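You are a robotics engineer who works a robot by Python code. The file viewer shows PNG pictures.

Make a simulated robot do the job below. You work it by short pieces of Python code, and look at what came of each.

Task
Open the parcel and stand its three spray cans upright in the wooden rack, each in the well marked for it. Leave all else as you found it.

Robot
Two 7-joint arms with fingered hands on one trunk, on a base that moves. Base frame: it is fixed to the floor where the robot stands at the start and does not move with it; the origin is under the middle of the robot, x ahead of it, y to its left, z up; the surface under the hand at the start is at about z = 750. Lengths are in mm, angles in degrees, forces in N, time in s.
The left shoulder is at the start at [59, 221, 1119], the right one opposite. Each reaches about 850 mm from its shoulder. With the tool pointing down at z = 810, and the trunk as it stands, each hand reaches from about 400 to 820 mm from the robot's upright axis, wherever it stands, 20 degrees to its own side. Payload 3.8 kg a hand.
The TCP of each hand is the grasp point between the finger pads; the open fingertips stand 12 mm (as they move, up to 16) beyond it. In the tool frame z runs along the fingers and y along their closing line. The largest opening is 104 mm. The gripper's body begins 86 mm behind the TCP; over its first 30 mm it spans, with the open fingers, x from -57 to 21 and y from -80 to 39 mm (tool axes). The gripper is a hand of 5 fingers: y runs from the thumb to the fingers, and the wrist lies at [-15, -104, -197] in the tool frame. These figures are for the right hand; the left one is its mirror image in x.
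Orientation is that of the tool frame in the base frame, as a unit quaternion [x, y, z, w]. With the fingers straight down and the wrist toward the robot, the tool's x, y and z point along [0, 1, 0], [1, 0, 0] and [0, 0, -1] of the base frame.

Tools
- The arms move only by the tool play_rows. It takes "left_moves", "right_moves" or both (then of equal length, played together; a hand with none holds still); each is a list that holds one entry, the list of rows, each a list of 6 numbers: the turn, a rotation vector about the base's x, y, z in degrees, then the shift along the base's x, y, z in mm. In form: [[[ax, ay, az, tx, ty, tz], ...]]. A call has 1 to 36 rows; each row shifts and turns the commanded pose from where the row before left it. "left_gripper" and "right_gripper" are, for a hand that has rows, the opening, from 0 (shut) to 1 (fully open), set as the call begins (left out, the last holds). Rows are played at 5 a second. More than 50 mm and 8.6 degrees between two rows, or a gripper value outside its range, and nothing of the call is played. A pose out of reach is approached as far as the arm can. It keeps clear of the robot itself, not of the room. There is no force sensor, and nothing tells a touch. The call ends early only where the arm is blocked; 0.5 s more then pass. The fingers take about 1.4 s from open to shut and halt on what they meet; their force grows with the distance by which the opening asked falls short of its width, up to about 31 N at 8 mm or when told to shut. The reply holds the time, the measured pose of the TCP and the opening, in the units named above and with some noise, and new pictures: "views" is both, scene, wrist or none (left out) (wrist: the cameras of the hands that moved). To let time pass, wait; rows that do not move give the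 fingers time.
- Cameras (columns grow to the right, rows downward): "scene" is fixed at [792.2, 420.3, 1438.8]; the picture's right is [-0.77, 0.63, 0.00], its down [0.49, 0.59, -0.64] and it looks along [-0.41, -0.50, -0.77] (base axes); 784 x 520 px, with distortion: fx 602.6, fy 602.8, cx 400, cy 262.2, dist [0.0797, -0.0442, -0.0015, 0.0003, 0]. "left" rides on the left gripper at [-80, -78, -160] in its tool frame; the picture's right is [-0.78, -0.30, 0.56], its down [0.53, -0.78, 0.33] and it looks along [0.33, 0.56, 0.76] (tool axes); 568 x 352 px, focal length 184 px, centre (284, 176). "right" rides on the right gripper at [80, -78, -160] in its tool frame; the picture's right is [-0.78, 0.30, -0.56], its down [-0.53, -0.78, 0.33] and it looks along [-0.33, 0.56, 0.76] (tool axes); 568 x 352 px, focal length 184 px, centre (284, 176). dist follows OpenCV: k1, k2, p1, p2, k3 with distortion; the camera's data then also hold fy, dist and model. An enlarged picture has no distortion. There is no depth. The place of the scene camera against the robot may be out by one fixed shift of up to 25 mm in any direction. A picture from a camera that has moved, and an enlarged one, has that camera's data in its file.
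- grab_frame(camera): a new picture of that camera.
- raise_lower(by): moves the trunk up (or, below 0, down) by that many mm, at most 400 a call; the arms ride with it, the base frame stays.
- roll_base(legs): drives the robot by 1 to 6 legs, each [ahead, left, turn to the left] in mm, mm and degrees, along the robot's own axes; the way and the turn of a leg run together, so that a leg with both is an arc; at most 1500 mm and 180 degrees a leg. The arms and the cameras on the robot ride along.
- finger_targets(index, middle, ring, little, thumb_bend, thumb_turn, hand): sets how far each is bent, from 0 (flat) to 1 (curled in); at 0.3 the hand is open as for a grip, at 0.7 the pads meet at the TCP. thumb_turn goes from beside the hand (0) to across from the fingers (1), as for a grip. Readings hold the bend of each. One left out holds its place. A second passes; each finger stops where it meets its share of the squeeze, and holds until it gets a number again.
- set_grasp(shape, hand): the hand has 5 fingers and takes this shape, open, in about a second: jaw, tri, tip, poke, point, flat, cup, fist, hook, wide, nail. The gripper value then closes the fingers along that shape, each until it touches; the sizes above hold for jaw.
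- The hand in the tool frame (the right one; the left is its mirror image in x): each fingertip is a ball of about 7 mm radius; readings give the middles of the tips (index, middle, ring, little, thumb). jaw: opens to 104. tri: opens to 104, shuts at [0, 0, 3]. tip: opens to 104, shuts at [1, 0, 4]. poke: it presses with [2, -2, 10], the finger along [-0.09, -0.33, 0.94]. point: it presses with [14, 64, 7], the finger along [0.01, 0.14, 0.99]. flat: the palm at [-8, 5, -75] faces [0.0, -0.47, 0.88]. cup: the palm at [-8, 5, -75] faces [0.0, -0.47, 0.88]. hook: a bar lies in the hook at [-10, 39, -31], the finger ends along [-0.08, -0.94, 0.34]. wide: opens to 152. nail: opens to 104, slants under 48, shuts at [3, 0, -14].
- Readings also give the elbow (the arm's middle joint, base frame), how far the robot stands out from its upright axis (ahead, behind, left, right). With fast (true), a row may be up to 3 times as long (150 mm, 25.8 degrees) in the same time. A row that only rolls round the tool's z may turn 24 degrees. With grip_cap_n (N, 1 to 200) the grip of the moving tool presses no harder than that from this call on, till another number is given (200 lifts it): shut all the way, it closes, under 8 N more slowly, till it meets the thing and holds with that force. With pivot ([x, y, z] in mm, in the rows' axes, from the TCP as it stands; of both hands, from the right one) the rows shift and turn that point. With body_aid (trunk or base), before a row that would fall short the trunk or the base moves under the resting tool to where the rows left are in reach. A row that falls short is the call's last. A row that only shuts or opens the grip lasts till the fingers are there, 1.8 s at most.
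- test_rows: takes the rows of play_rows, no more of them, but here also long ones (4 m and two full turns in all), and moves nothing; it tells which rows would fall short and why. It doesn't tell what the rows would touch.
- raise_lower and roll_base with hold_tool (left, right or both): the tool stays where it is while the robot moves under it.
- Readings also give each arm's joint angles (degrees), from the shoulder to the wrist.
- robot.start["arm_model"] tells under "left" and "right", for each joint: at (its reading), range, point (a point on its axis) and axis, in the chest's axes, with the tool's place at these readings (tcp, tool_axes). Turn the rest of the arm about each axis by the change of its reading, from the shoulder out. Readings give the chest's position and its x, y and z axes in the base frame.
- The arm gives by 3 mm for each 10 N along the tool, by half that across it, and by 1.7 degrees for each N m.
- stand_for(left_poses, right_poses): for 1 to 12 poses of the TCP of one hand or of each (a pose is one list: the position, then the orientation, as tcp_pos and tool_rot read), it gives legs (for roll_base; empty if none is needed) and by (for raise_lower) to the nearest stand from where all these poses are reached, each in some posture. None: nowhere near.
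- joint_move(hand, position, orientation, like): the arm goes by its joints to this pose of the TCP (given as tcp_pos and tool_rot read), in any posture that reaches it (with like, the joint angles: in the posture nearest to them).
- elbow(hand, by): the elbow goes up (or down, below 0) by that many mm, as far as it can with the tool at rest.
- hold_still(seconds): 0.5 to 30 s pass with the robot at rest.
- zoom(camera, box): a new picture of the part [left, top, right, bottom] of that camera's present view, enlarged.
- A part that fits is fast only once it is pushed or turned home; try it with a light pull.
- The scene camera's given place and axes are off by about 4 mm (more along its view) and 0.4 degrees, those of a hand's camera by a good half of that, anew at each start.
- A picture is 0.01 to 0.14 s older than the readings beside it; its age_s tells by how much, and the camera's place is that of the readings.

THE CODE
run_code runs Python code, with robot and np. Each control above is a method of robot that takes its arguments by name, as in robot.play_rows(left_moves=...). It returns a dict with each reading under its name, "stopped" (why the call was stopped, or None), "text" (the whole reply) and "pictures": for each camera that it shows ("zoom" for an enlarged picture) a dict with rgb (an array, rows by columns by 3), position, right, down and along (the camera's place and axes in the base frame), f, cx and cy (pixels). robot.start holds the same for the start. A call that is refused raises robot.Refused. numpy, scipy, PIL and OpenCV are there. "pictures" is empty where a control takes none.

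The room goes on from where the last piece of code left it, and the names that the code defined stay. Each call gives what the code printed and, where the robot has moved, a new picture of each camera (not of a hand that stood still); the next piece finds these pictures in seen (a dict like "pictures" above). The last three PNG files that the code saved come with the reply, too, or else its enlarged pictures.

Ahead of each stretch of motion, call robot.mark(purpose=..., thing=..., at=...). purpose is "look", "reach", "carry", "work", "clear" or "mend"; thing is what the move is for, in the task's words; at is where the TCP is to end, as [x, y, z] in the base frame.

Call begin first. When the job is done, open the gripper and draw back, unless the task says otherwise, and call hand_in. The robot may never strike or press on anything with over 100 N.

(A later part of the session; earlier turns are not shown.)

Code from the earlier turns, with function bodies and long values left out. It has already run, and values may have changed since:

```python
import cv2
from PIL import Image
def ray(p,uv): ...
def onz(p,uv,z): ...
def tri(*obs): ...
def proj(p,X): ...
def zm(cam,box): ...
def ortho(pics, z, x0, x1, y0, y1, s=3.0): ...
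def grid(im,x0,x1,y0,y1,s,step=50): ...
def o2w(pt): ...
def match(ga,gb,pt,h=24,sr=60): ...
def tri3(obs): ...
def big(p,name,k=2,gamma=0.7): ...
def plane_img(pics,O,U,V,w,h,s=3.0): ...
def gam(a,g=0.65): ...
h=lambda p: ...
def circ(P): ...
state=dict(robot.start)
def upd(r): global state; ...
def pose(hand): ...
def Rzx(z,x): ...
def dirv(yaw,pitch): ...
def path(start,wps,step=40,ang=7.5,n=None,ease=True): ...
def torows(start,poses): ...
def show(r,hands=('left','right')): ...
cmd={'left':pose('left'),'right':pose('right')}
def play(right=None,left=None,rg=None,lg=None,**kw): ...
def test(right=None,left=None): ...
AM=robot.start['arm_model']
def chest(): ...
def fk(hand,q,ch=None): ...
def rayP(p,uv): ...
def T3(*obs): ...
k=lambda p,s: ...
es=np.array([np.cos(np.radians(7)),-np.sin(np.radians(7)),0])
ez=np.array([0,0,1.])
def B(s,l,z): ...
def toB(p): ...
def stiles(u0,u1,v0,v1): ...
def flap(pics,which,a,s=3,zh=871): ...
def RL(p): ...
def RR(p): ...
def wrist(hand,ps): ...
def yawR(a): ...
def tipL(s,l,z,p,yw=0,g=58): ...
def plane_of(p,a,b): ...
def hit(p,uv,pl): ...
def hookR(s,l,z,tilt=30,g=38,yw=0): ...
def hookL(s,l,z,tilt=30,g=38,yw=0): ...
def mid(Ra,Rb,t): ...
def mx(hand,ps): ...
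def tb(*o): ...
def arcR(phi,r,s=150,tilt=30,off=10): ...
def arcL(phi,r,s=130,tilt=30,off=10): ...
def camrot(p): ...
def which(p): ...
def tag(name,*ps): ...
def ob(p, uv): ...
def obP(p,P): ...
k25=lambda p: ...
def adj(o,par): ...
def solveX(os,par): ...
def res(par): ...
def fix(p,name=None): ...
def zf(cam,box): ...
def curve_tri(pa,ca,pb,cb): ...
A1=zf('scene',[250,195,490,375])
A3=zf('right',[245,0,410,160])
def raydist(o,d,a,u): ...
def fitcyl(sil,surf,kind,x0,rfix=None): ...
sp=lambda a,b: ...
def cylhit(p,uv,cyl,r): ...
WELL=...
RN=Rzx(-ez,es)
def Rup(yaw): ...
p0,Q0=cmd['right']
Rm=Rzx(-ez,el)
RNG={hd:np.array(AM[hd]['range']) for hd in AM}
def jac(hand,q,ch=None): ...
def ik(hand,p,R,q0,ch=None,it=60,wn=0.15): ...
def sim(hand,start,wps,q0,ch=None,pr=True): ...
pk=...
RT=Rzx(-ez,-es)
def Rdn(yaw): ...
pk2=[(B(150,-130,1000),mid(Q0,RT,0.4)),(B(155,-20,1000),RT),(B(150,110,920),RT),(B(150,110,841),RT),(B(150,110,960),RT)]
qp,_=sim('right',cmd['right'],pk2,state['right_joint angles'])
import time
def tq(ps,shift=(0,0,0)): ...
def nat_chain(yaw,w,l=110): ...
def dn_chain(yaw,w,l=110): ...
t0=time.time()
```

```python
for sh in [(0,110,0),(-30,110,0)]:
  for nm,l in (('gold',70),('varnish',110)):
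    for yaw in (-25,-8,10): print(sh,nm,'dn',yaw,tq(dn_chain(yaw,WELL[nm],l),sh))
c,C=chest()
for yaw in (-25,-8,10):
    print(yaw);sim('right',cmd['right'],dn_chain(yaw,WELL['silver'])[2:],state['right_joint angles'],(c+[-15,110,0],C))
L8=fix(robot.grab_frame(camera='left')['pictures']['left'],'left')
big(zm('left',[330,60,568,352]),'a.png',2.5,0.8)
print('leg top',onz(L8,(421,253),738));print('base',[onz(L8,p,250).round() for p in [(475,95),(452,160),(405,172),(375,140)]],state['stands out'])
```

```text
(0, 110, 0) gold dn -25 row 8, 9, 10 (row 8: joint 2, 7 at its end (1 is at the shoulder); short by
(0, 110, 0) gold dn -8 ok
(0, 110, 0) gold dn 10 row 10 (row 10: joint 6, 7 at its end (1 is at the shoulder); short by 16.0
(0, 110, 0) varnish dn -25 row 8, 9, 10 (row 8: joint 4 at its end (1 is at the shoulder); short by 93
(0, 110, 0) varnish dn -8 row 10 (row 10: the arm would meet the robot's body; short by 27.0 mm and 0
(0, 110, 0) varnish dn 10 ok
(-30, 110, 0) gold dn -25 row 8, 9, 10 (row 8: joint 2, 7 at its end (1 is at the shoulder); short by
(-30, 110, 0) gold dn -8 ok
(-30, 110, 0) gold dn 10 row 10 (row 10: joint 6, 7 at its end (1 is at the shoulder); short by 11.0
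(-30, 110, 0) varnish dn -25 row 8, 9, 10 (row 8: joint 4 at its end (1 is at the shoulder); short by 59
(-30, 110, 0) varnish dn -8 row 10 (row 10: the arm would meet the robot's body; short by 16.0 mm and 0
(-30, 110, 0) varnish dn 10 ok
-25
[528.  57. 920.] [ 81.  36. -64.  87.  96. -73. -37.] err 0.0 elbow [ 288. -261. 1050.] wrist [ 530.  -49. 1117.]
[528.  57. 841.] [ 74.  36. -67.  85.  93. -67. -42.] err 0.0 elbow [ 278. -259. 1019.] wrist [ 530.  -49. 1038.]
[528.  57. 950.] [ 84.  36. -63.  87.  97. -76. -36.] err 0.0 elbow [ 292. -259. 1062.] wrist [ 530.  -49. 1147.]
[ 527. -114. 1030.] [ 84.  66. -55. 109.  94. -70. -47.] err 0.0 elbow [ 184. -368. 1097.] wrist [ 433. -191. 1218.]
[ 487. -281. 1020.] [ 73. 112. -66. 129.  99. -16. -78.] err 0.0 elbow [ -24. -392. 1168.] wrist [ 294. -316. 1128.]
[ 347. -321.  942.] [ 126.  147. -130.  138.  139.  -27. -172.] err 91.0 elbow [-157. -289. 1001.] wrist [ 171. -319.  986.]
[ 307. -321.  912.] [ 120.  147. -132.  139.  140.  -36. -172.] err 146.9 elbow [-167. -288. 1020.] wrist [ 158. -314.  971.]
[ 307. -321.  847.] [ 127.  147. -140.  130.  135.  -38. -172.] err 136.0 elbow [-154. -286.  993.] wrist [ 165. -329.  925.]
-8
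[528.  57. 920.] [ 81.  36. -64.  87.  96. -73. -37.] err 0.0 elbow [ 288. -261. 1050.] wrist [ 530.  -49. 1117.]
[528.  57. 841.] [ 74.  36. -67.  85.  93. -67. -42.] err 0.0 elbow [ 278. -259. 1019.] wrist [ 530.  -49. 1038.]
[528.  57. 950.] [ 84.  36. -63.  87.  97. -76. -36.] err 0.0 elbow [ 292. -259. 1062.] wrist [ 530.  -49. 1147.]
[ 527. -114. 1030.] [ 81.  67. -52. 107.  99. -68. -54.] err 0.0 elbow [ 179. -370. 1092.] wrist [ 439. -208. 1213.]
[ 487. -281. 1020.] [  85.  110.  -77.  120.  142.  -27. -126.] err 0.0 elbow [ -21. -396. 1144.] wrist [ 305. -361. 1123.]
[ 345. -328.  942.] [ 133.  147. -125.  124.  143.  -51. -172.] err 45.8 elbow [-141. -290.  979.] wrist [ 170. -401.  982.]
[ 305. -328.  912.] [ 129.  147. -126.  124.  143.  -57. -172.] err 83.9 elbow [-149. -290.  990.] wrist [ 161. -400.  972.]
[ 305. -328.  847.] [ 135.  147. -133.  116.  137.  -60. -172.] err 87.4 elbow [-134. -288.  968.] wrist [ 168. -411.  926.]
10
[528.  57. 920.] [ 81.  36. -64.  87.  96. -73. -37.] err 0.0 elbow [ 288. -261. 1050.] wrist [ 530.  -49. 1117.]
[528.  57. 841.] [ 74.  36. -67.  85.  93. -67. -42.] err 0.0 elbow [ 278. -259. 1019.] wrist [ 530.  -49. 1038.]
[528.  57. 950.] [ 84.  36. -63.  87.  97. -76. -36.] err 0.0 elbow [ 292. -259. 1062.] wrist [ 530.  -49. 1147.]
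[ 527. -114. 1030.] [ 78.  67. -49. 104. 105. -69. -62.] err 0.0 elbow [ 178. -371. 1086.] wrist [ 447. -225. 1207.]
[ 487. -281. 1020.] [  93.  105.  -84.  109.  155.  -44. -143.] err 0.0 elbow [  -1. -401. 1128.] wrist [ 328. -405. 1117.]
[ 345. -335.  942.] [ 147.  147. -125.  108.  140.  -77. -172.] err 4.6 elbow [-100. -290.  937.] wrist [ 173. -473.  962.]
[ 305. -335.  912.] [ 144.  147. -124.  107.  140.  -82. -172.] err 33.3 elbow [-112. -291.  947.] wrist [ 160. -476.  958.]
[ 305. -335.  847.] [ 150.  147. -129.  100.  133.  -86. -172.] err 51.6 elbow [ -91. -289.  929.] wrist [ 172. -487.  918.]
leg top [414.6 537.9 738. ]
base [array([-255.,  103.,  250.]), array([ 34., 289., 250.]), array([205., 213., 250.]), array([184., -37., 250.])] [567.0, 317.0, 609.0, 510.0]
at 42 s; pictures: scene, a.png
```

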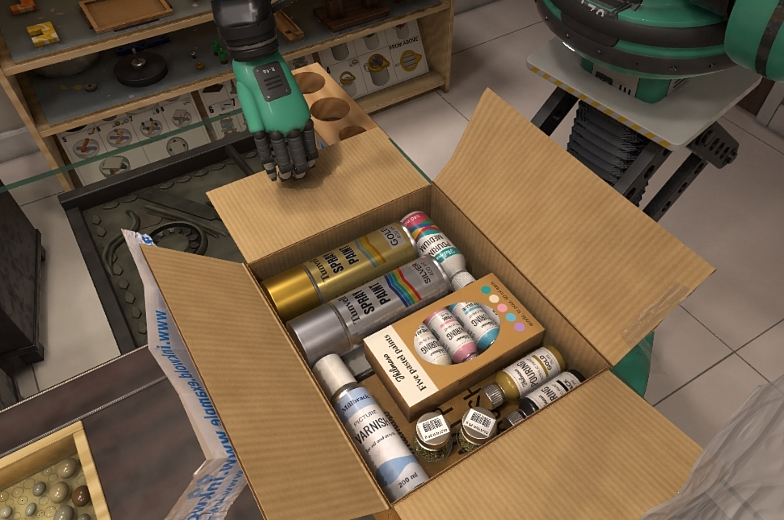

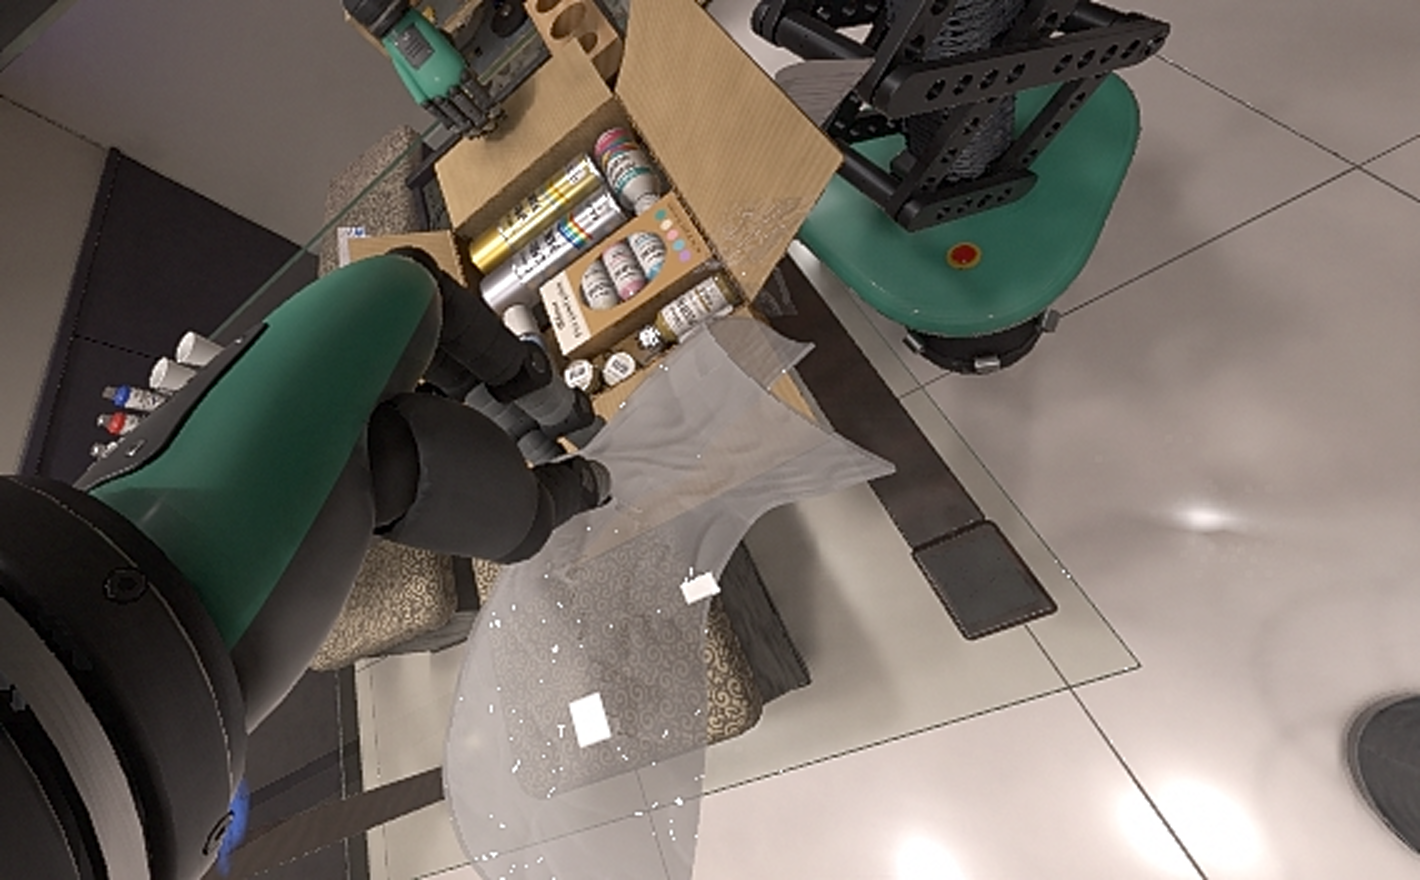

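```python
for sh in [(0,130,0)]:
  for nm,l in (('silver',110),('gold',70)):
    for yaw in (35,50,65): print(sh,nm,'nat',yaw,tq(nat_chain(yaw,WELL[nm],l),sh))
for yaw in (40,60):
    print(yaw);sim('right',cmd['right'],nat_chain(yaw,WELL['silver']),state['right_joint angles'],(c+[0,130,0],C))
```

```text
(0, 130, 0) silver nat 35 ok
(0, 130, 0) silver nat 50 row 10, 11 (row 10: joint 2, 5 at its end (1 is at the shoulder); short by 
(0, 130, 0) silver nat 65 ok
(0, 130, 0) gold nat 35 ok
(0, 130, 0) gold nat 50 ok
(0, 130, 0) gold nat 65 ok
40
[ 499. -181. 1000.] [ 86.  71. -58. 104.  93. -84. -17.] err 0.0 elbow [ 178. -359. 1107.] wrist [ 458. -225. 1215.]
[ 517.  -73. 1000.] [ 92.  61. -67. 120.  61. -89.  62.] err 0.0 elbow [ 227. -332. 1107.] wrist [ 412.  -75. 1197.]
[536.  36. 950.] [ 124.   14. -116.   85.   94. -103.  142.] err 0.0 elbow [ 329. -134. 1227.] wrist [ 501.  135. 1147.]
[538.  56. 900.] [ 120.    3. -123.   71.  105. -102.  154.] err 0.0 elbow [ 341.  -83. 1202.] wrist [ 536.  161. 1097.]
[538.  56. 841.] [ 113.    2. -125.   69.  101.  -98.  156.] err 0.0 elbow [ 349.  -77. 1168.] wrist [ 536.  161. 1038.]
[538.  56. 950.] [ 126.    3. -124.   71.  110. -104.  151.] err 0.0 elbow [ 330.  -80. 1234.] wrist [ 536.  161. 1147.]
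[ 527. -114. 1030.] [ 140.   56. -119.  122.   72.  -92.  154.] err 0.0 elbow [ 209. -320. 1227.] wrist [ 402.  -54. 1205.]
[ 487. -281. 1020.] [ 121.  119. -112.  135.   40.  -37.  128.] err 0.0 elbow [ -45. -360. 1066.] wrist [ 275. -289. 1092.]
[ 350. -346.  952.] [  97.  136. -123.  121.   45.   33.  113.] err 0.0 elbow [-135. -310. 1111.] wrist [ 132. -392.  937.]
[ 310. -346.  922.] [  89.  135. -127.  118.   51.   45.  106.] err 0.0 elbow [-130. -314. 1137.] wrist [  92. -392.  907.]
[ 310. -346.  862.] [  89.  122. -138.  110.   61.   56.   96.] err 0.0 elbow [ -80. -349. 1124.] wrist [  92. -392.  847.]
60
[ 499. -181. 1000.] [ 86.  71. -58. 104.  93. -84. -17.] err 0.0 elbow [ 178. -359. 1107.] wrist [ 458. -225. 1215.]
[ 517.  -73. 1000.] [ 92.  61. -67. 120.  61. -89.  62.] err 0.0 elbow [ 227. -332. 1107.] wrist [ 412.  -75. 1197.]
[536.  36. 950.] [ 124.   14. -116.   85.   94. -103.  142.] err 0.0 elbow [ 329. -134. 1227.] wrist [ 501.  135. 1147.]
[538.  56. 900.] [ 120.    3. -123.   71.  105. -102.  154.] err 0.0 elbow [ 341.  -83. 1202.] wrist [ 536.  161. 1097.]
[538.  56. 841.] [ 113.    2. -125.   69.  101.  -98.  156.] err 0.0 elbow [ 349.  -77. 1168.] wrist [ 536.  161. 1038.]
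[538.  56. 950.] [ 126.    3. -124.   71.  110. -104.  151.] err 0.0 elbow [ 330.  -80. 1234.] wrist [ 536.  161. 1147.]
[ 527. -114. 1030.] [ 138.   62. -115.  122.   73.  -88.  145.] err 0.0 elbow [ 194. -336. 1208.] wrist [ 401.  -81. 1211.]
[ 487. -281. 1020.] [ 120.  118. -108.  124.   85.  -28.   83.] err 0.0 elbow [ -41. -363. 1073.] wrist [ 288. -349. 1095.]
[ 356. -351.  952.] [ 138.  144. -126.  103.  151.  -53.   -3.] err 0.0 elbow [-103. -284.  969.] wrist [ 167. -469.  937.]
[ 316. -351.  922.] [ 131.  146. -127.  102.  159.  -57.  -14.] err 0.0 elbow [-126. -275.  986.] wrist [ 127. -469.  907.]
[ 316. -351.  862.] [ 137.  146. -136.   93.  158.  -60.  -21.] err 0.0 elbow [-110. -273.  964.] wrist [ 127. -469.  847.]
at 42 s; pictures: scene
```

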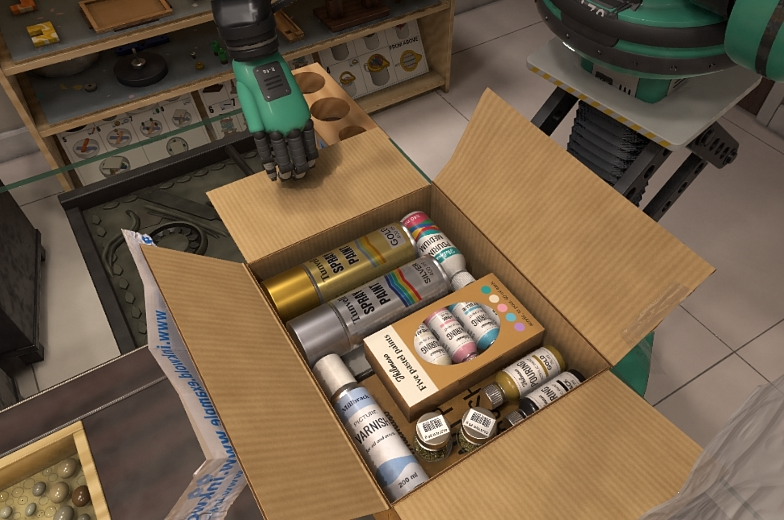

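```python
p0,Q0=cmd['right'];print(toB(p0))
Ry=lambda a:yawR(a)*RT   # 0: thumb on the right, -180: thumb on the left
a=path(cmd['right'],[(B(143,-150,965),mid(Q0,Ry(-60),0.4)),(B(150,-115,1005),Ry(-60)),(B(156,-50,1000),Ry(-120)),(B(160,-2,955),Ry(-179.99))],ang=8.2)
print(len(a),mx('right',a));r=test(right=a)
if 'every row' in r['text']:
    robot.mark(purpose='reach',thing='silver spray can',at=[float(v) for v in B(160,110,841)])
    r=play(right=a,rg=0.56)
```

```text
[ 140.  -138.3  893.5]
24 (np.float64(8.0), np.float64(26.3))
every row is in reach
right fingertips at the last pose, as now bent (base frame): [[525.0, -96.0, 951.0], [508.0, -94.0, 951.0], [491.0, -92.0, 954.0], [477.0, -92.0, 967.0], [528.0, -17.0, 952.0]]
right err [ 0.5 -1.4 -0.6] 0.34
t 47.3 stopped None
right [525.1, -56.9, 954.4] [0.998, -0.059, -0.001, 0.002] open 57.8 q [117.4, 6.3, -108.0, 72.5, 97.4, -115.1, 156.4] elbow [342.6, -224.8, 1194.9]
at 47 s; pictures: scene, right
```

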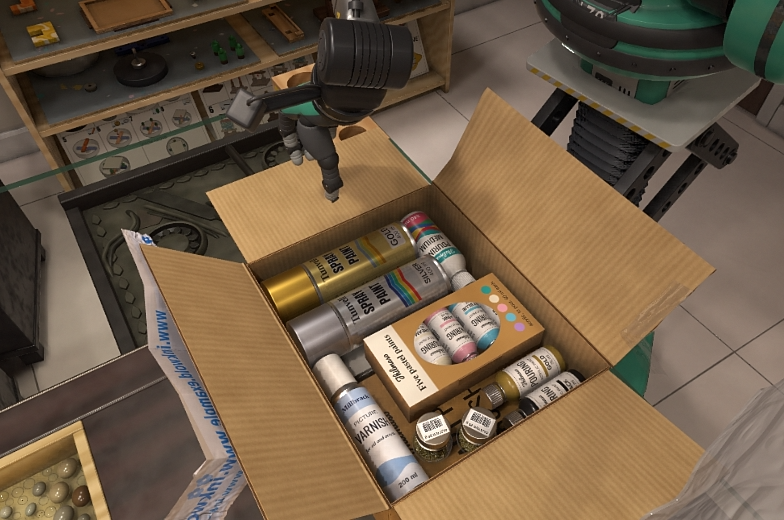

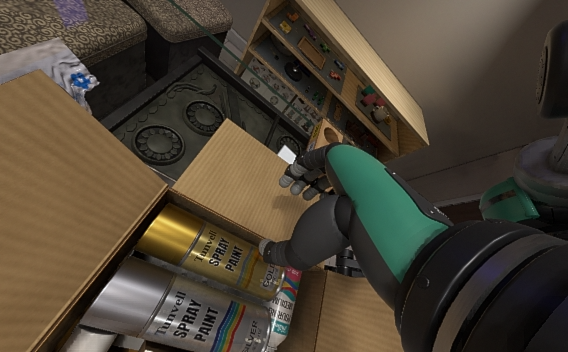

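```python
R9=fix(seen['right'],'right');print(toB(R9['position']))
C1=zf('right',[70,190,310,352]);big(C1,'a.png',2.6,0.75)
C2=zf('right',[75,240,195,352]);C3=zf('right',[180,230,300,352])
im=ortho([R9,C1,C2,C3],819,400,680,-70,160,5)
Image.fromarray(grid(gam(im,0.75),400,680,-70,160,5,20)).save('b.png')
```

```text
[ 239.1   73.9 1114. ]
at 47 s; pictures: a.png, b.png
```

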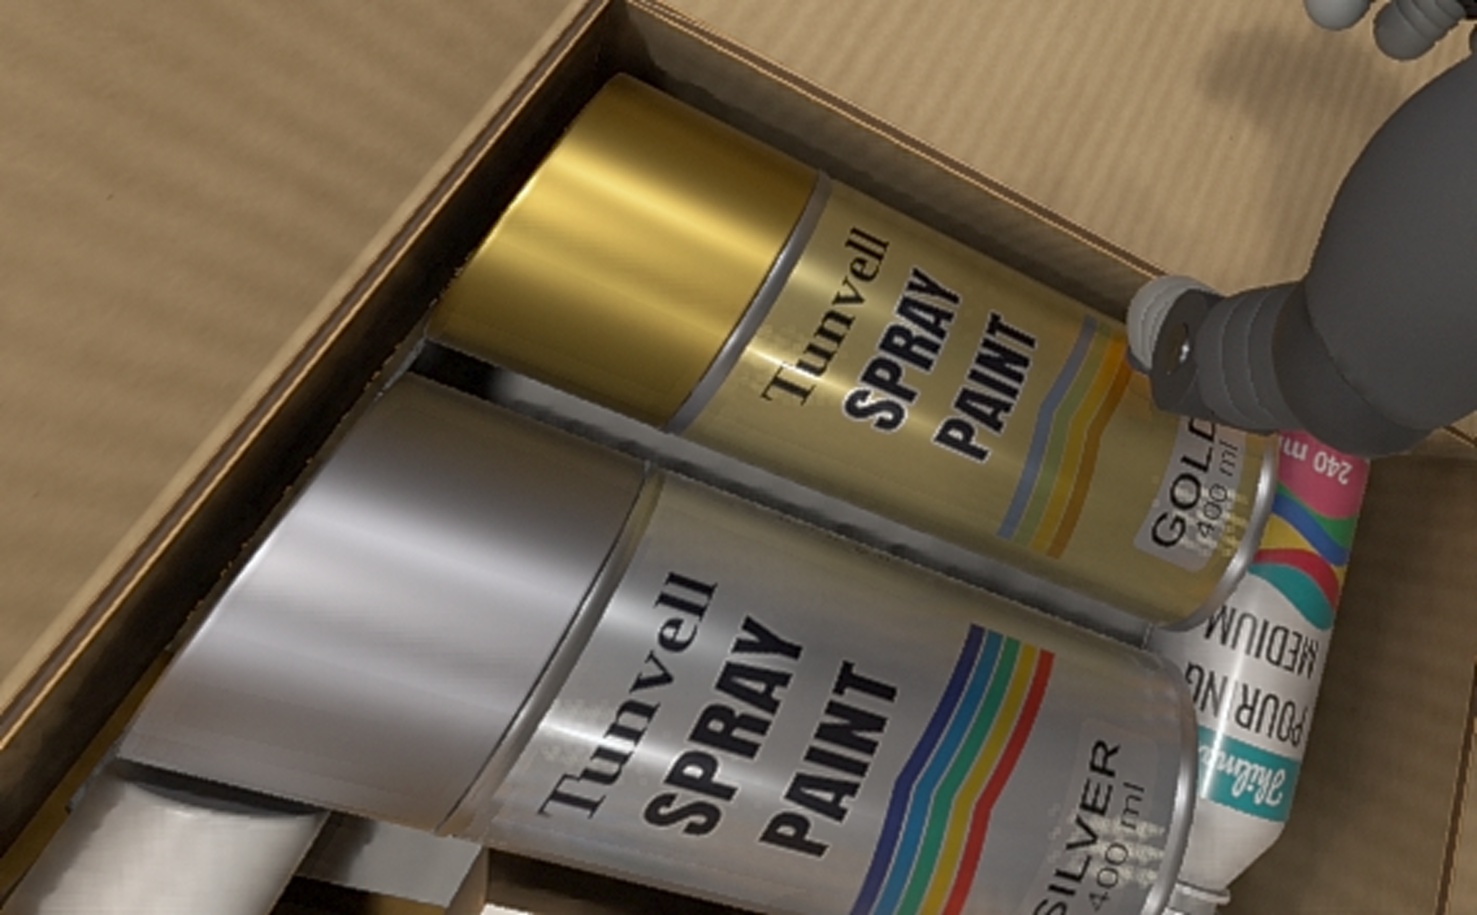

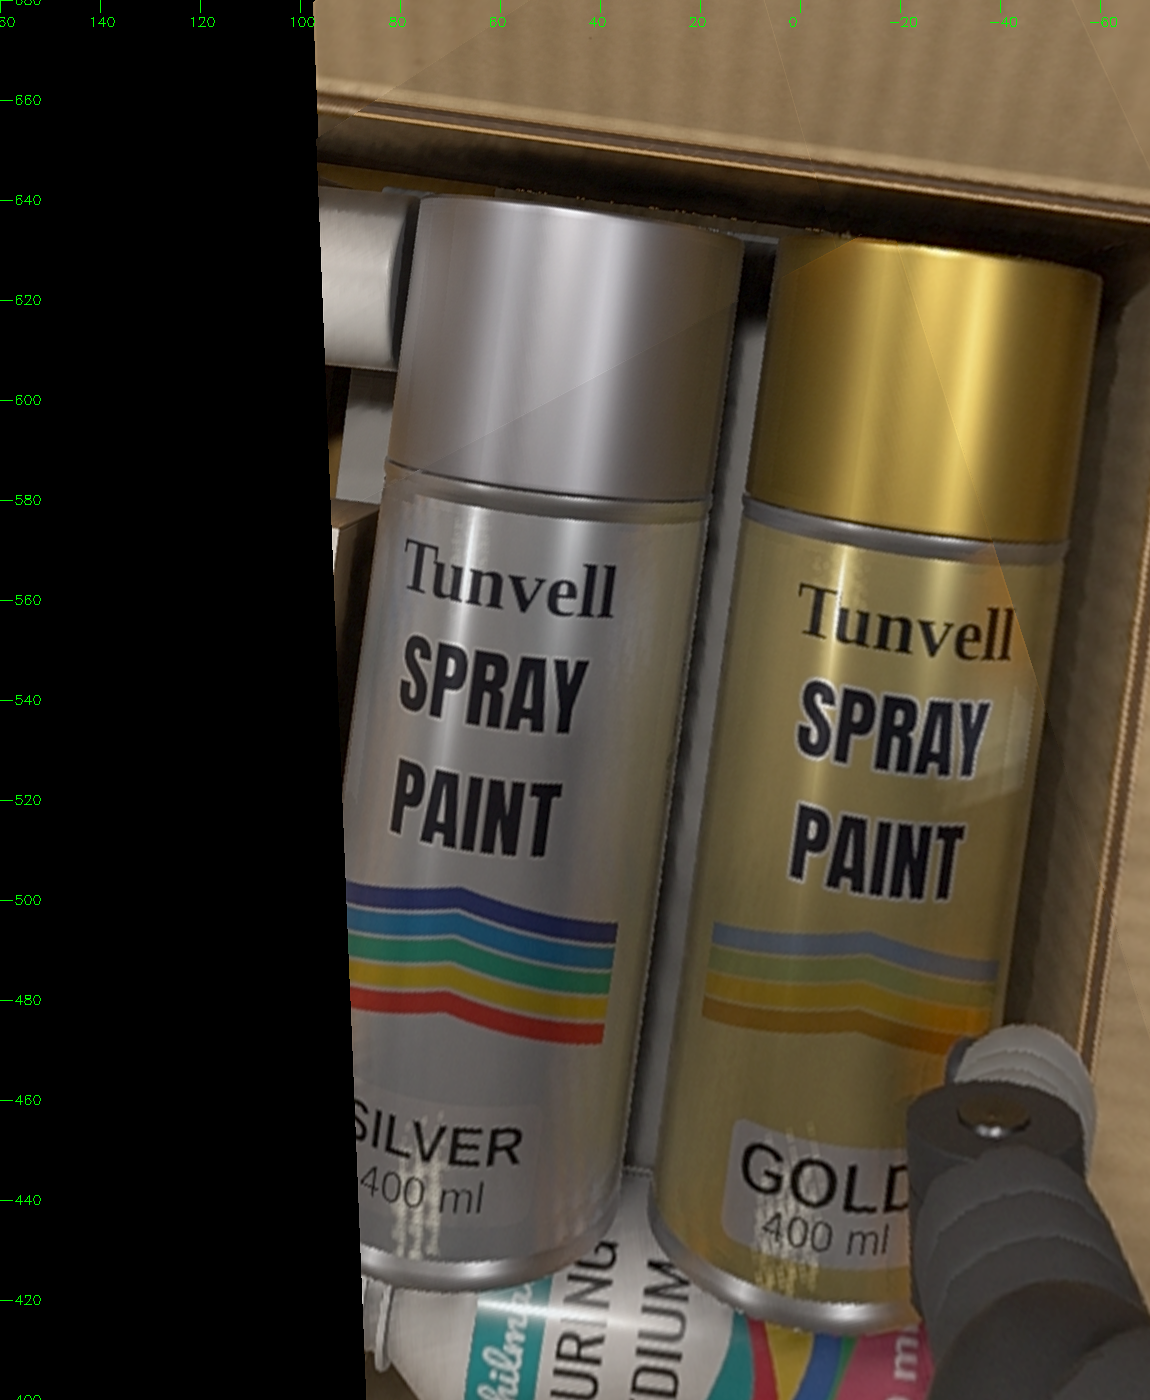

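```python
def op(u,v): return np.array([680-v/5,160-u/5,819.])
for n,p in dict(sR1=(707,530),sR2=(632,1120),sL1=(385,510),sL2=(346,780),gL1=(741,530),gL2=(660,1130),gR1=(1062,580),gR2=(1000,1010),stop=(742,242),gtop=(780,236),setc=(333,528)).items(): print(n,toB(op(*p)))
uvR=lambda u,v:(R9,tuple(proj(R9,op(u,v))[0]))
sil=[uvR(707,530),uvR(632,1120),uvR(385,510),uvR(346,780),(A1,h((590,598))),(A1,h((1075,358))),(A1,h((690,891))),(A1,h((745,863))),(A3,k25((655,170))),(A3,k25((935,482)))]
silver=fitcyl(sil,[],'s',[108,820,0,32])
sil=[uvR(741,530),uvR(660,1130),uvR(1062,580),uvR(1000,1010),(A1,h((420,386))),(A1,h((905,165))),(A3,k25((535,339))),(A3,k25((858,655)))]
gold=fitcyl(sil,[],'s',[40,820,0,32])
print('set corner',tb(uvR(333,528),(A1,h((742,833)))))
```

```text
sR1 [200.   77.6 819. ]
sR2 [ 81.1  78.1 819. ]
sL1 [196.2 142.  819. ]
sL2 [141.6 143.1 819. ]
gL1 [200.9  70.8 819. ]
gL2 [ 79.8  72.3 819. ]
gR1 [198.8   5.9 819. ]
gR2 [111.9   7.7 819. ]
stop [258.1  77.6 819. ]
gtop [260.2  70.2 819. ]
setc [191.3 151.8 819. ]
s [109.8 818.7] -0.3 D 64.2 res [-0.1  0.1 -0.6  0.3 -0.4  0.4 -0.   0.1  0.4 -0.2  0. ]
s [ 39.  817.9] -0.6 D 64.2 res [ 0.1  0.3  0.1 -0.8  0.2  0.7 -0.4 -0.2  0. ]
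set corner (array([193.6, 148.3, 832.3]), [0.0, 0.0])
at 47 s; pictures: none, as the robot has not moved
```

```python
robot.mark(purpose='reach',thing='silver spray can',at=[float(v) for v in B(160,110,841)])
r=upd(robot.roll_base(legs=[[0,111,0]]));show(r);print(r['robot x, y, heading'],r['chest position'])
cmd={'left':pose('left'),'right':pose('right')};print(toB(cmd['right'][0]))
R10=fix(robot.grab_frame(camera='right')['pictures']['right'],'right')
D1=zf('right',[110,120,330,290]);big(D1,'a.png',2.6,0.75)
```

```text
t 49.2 stopped None
left [495.9, 561.6, 1129.7] [0.998, -0.061, 0.0, 0.0] open 0.0 q [-37.3, 133.6, 37.1, 36.1, 157.9, -115.7, -105.1] elbow [233.1, 529.5, 1243.8]
right [523.2, 52.4, 953.2] [0.998, -0.058, -0.001, 0.001] open 57.8 q [117.2, 6.3, -108.0, 72.6, 97.3, -115.1, 156.4] elbow [339.7, -116.5, 1193.7]
[-1.3, 114.7, 0.0] [20.0, 110.0, 1124.6]
[145.5 104.9 953.2]
at 49 s; pictures: scene, right, left, a.png
```

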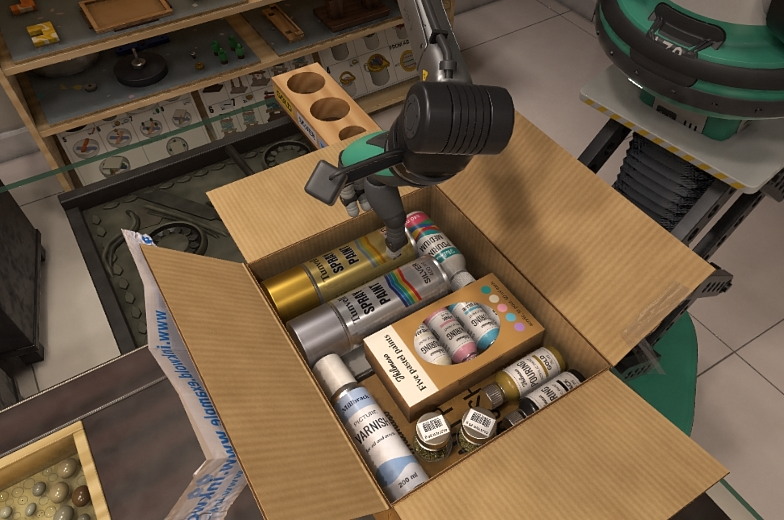

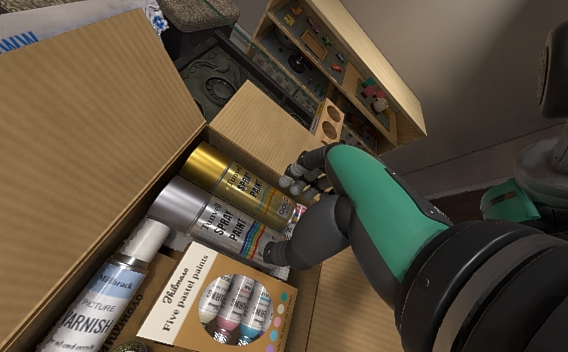

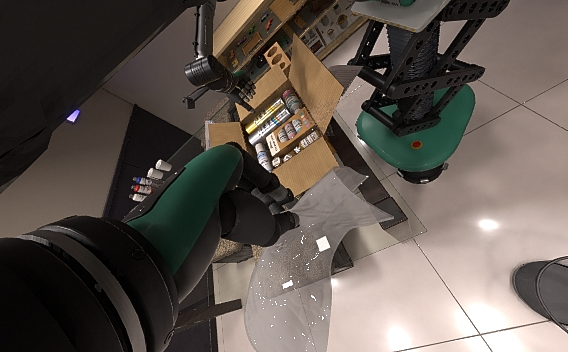

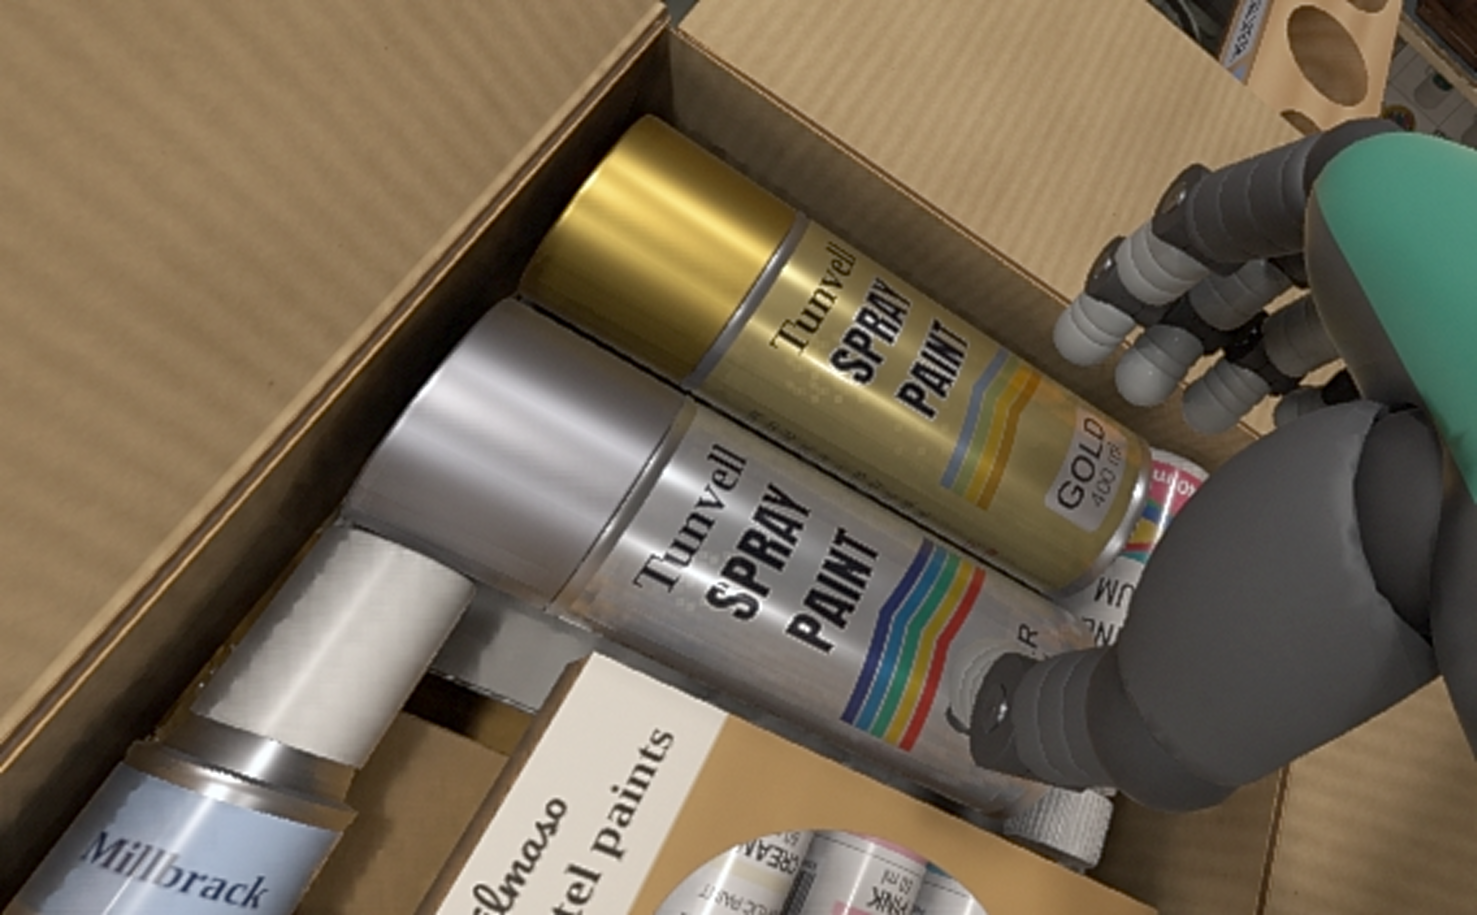

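```python
k26=lambda p:k(p,2.6)
print('set corner',toB(onz(D1,k26((596,652)),832.2)))
for p in [(700,398),(1000,568),(620,645),(950,785)]:
    o,d=ray(D1,k26(p));print('silver sil',round(raydist(o,d,*silver),1))
D2=zf('right',[30,205,200,352]);big(D2,'a.png',2.6,0.75)
print(tq([(B(160,109.8,900),RN),(B(160,109.8,836),RN)]))
```

```text
set corner [190.1 147.  832.2]
silver sil 34.2
silver sil 33.7
silver sil 31.6
silver sil 29.0
ok
at 50 s; pictures: scene, a.png
```

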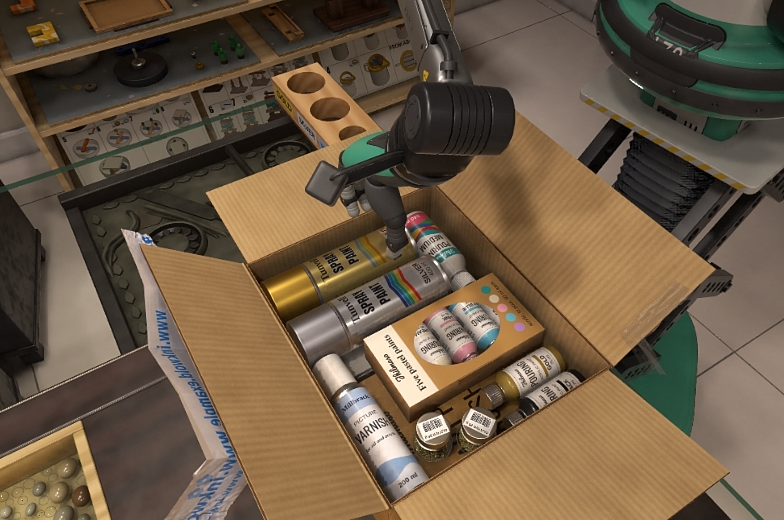

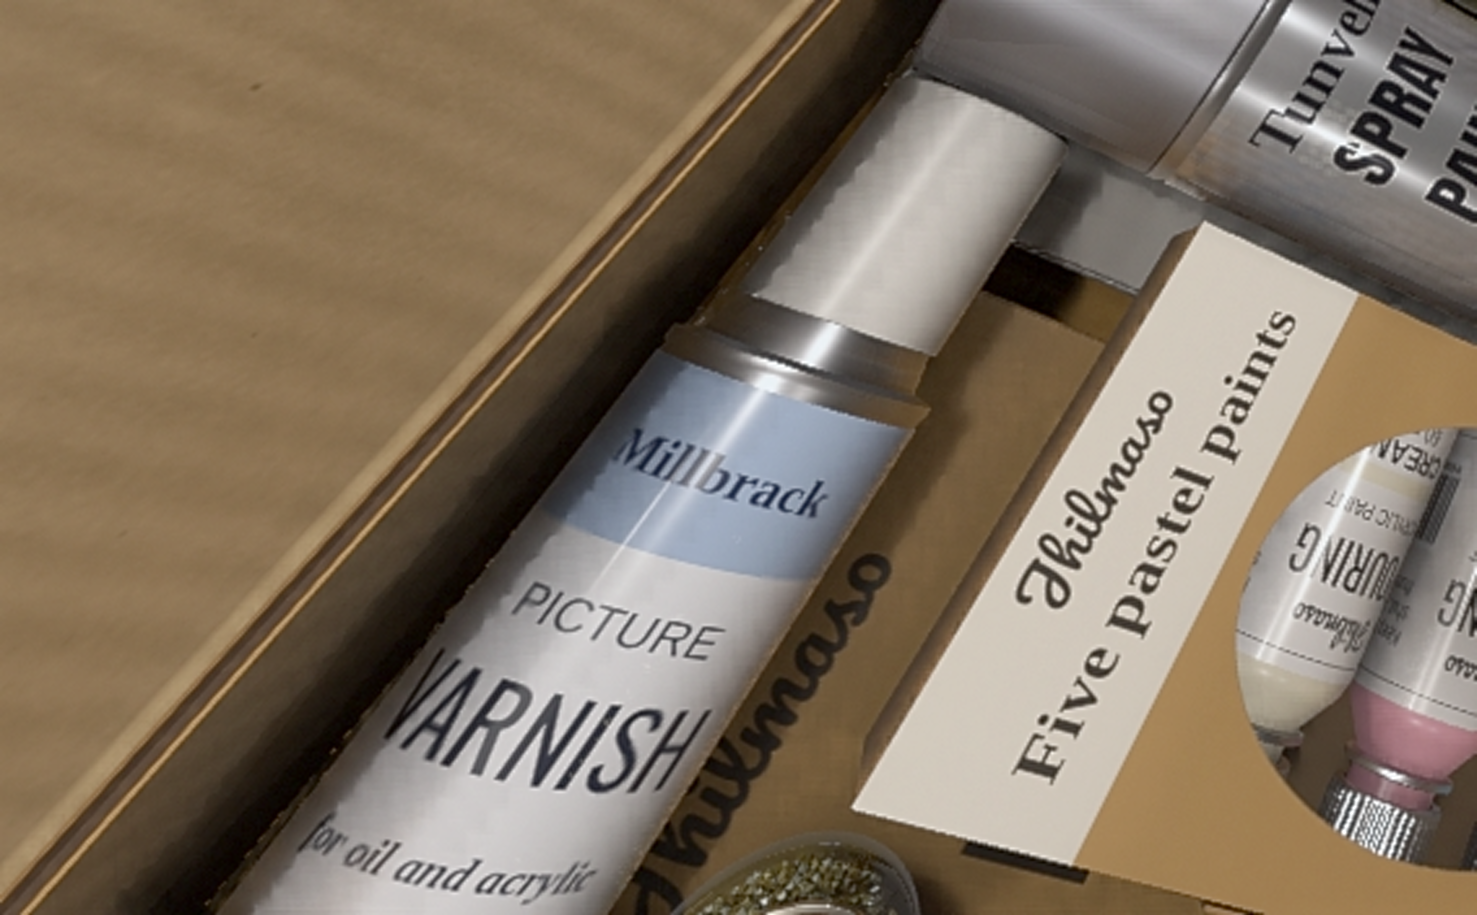

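```python
a=path(cmd['right'],[(B(162,109.5,880),RN),(B(163,109.5,853),RN)],step=32)+[(B(163,109.5,845),RN),(B(163,109.5,840.5),RN),(B(163,109.5,838),RN)]
r=play(right=a)
print(toB(pose('right')[0]),r['right_fingertips'])
big(zm('right',[190,110,370,290]),'a.png',2.4,0.75)
big(zm('scene',[280,220,480,370]),'b.png',1.6,0.8)
```

```text
right err [ 1.5 -0.   3.8] 0.38
t 51.6 stopped None
right [542.6, 54.8, 841.8] [0.998, -0.062, -0.001, 0.003] open 57.8 q [107.1, 0.7, -116.4, 63.7, 93.7, -104.4, 155.8] elbow [350.2, -88.0, 1141.3]
[164.5 109.7 841.8] [[5.8, 36.0, 4.0], [-11.8, 35.5, 3.7], [-28.1, 36.9, 0.6], [-43.0, 38.4, -12.8], [0.1, -36.8, 3.0]]
at 52 s; pictures: scene, right, a.png, b.png
```

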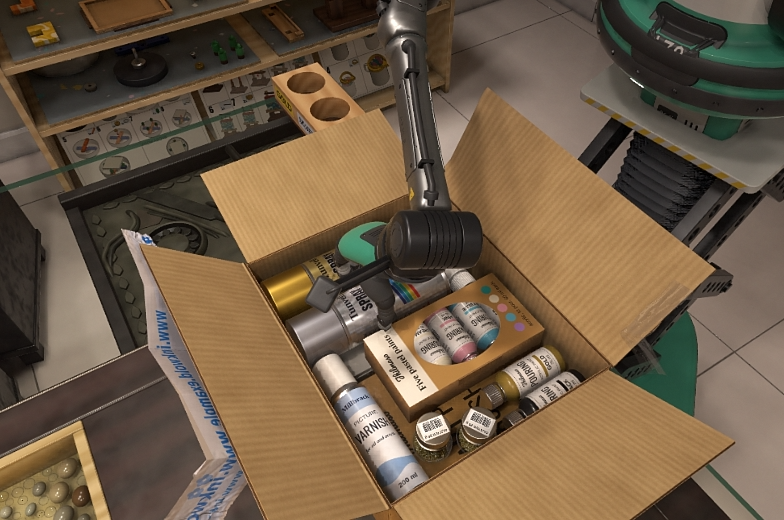

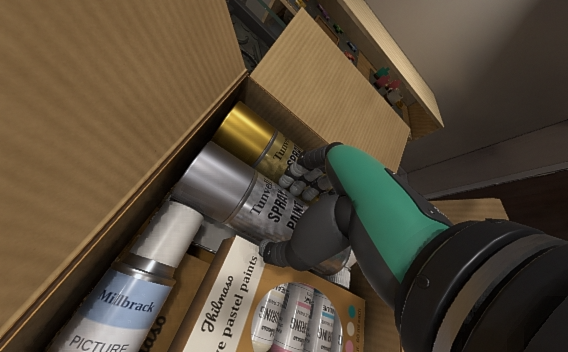

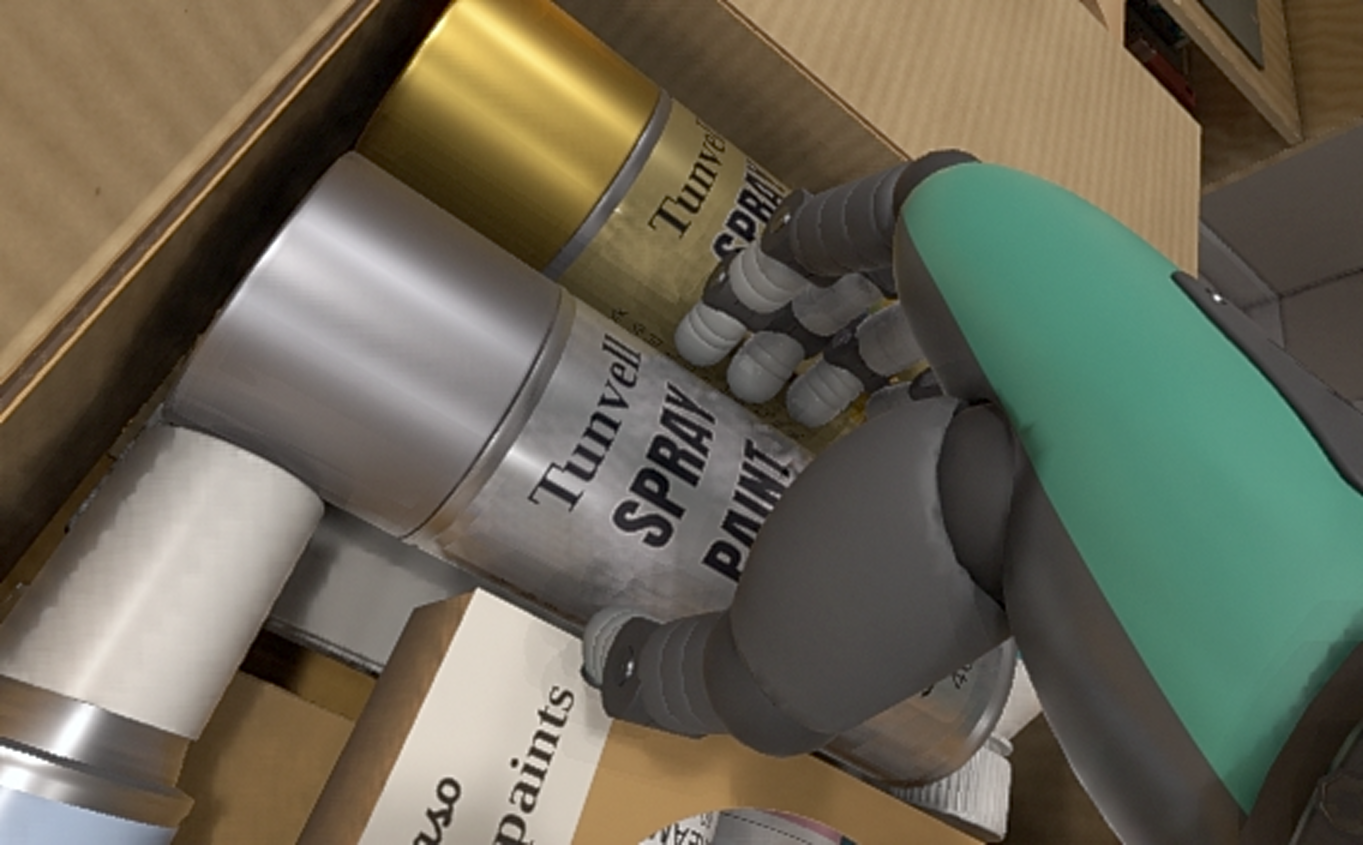

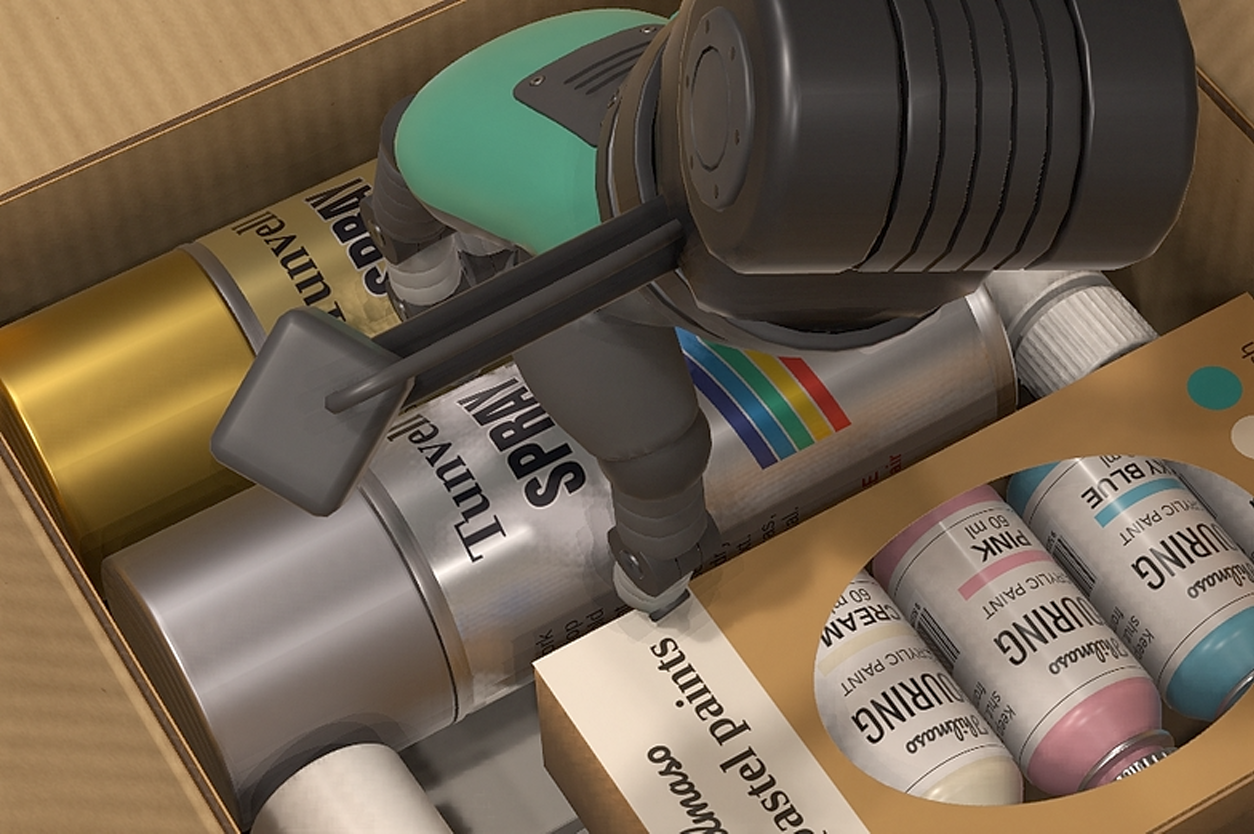

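```python
r=play(right=[cmd['right']]*6,rg=0.0)
print(toB(pose('right')[0]),r['right_fingertips'],r['right_bend'])
E1=zf('right',[190,110,370,290]);big(E1,'a.png',2.4,0.75)
```

```text
right err [ 1.3 -0.8  3.6] 0.52
t 53.8 stopped None
right [542.4, 54.0, 841.6] [0.998, -0.062, -0.002, 0.004] open 50.5 q [107.0, 0.6, -116.5, 63.6, 93.7, -104.4, 155.8] elbow [350.2, -88.0, 1141.3]
[164.4 108.8 841.6] [[6.2, 33.0, 4.0], [-12.0, 32.8, 2.8], [-28.0, 31.1, 0.1], [-42.7, 30.8, -12.1], [0.2, -30.3, 3.6]] [0.5, 0.5, 0.52, 0.54, 0.51, 1.0]
at 54 s; pictures: scene, right, a.png
```

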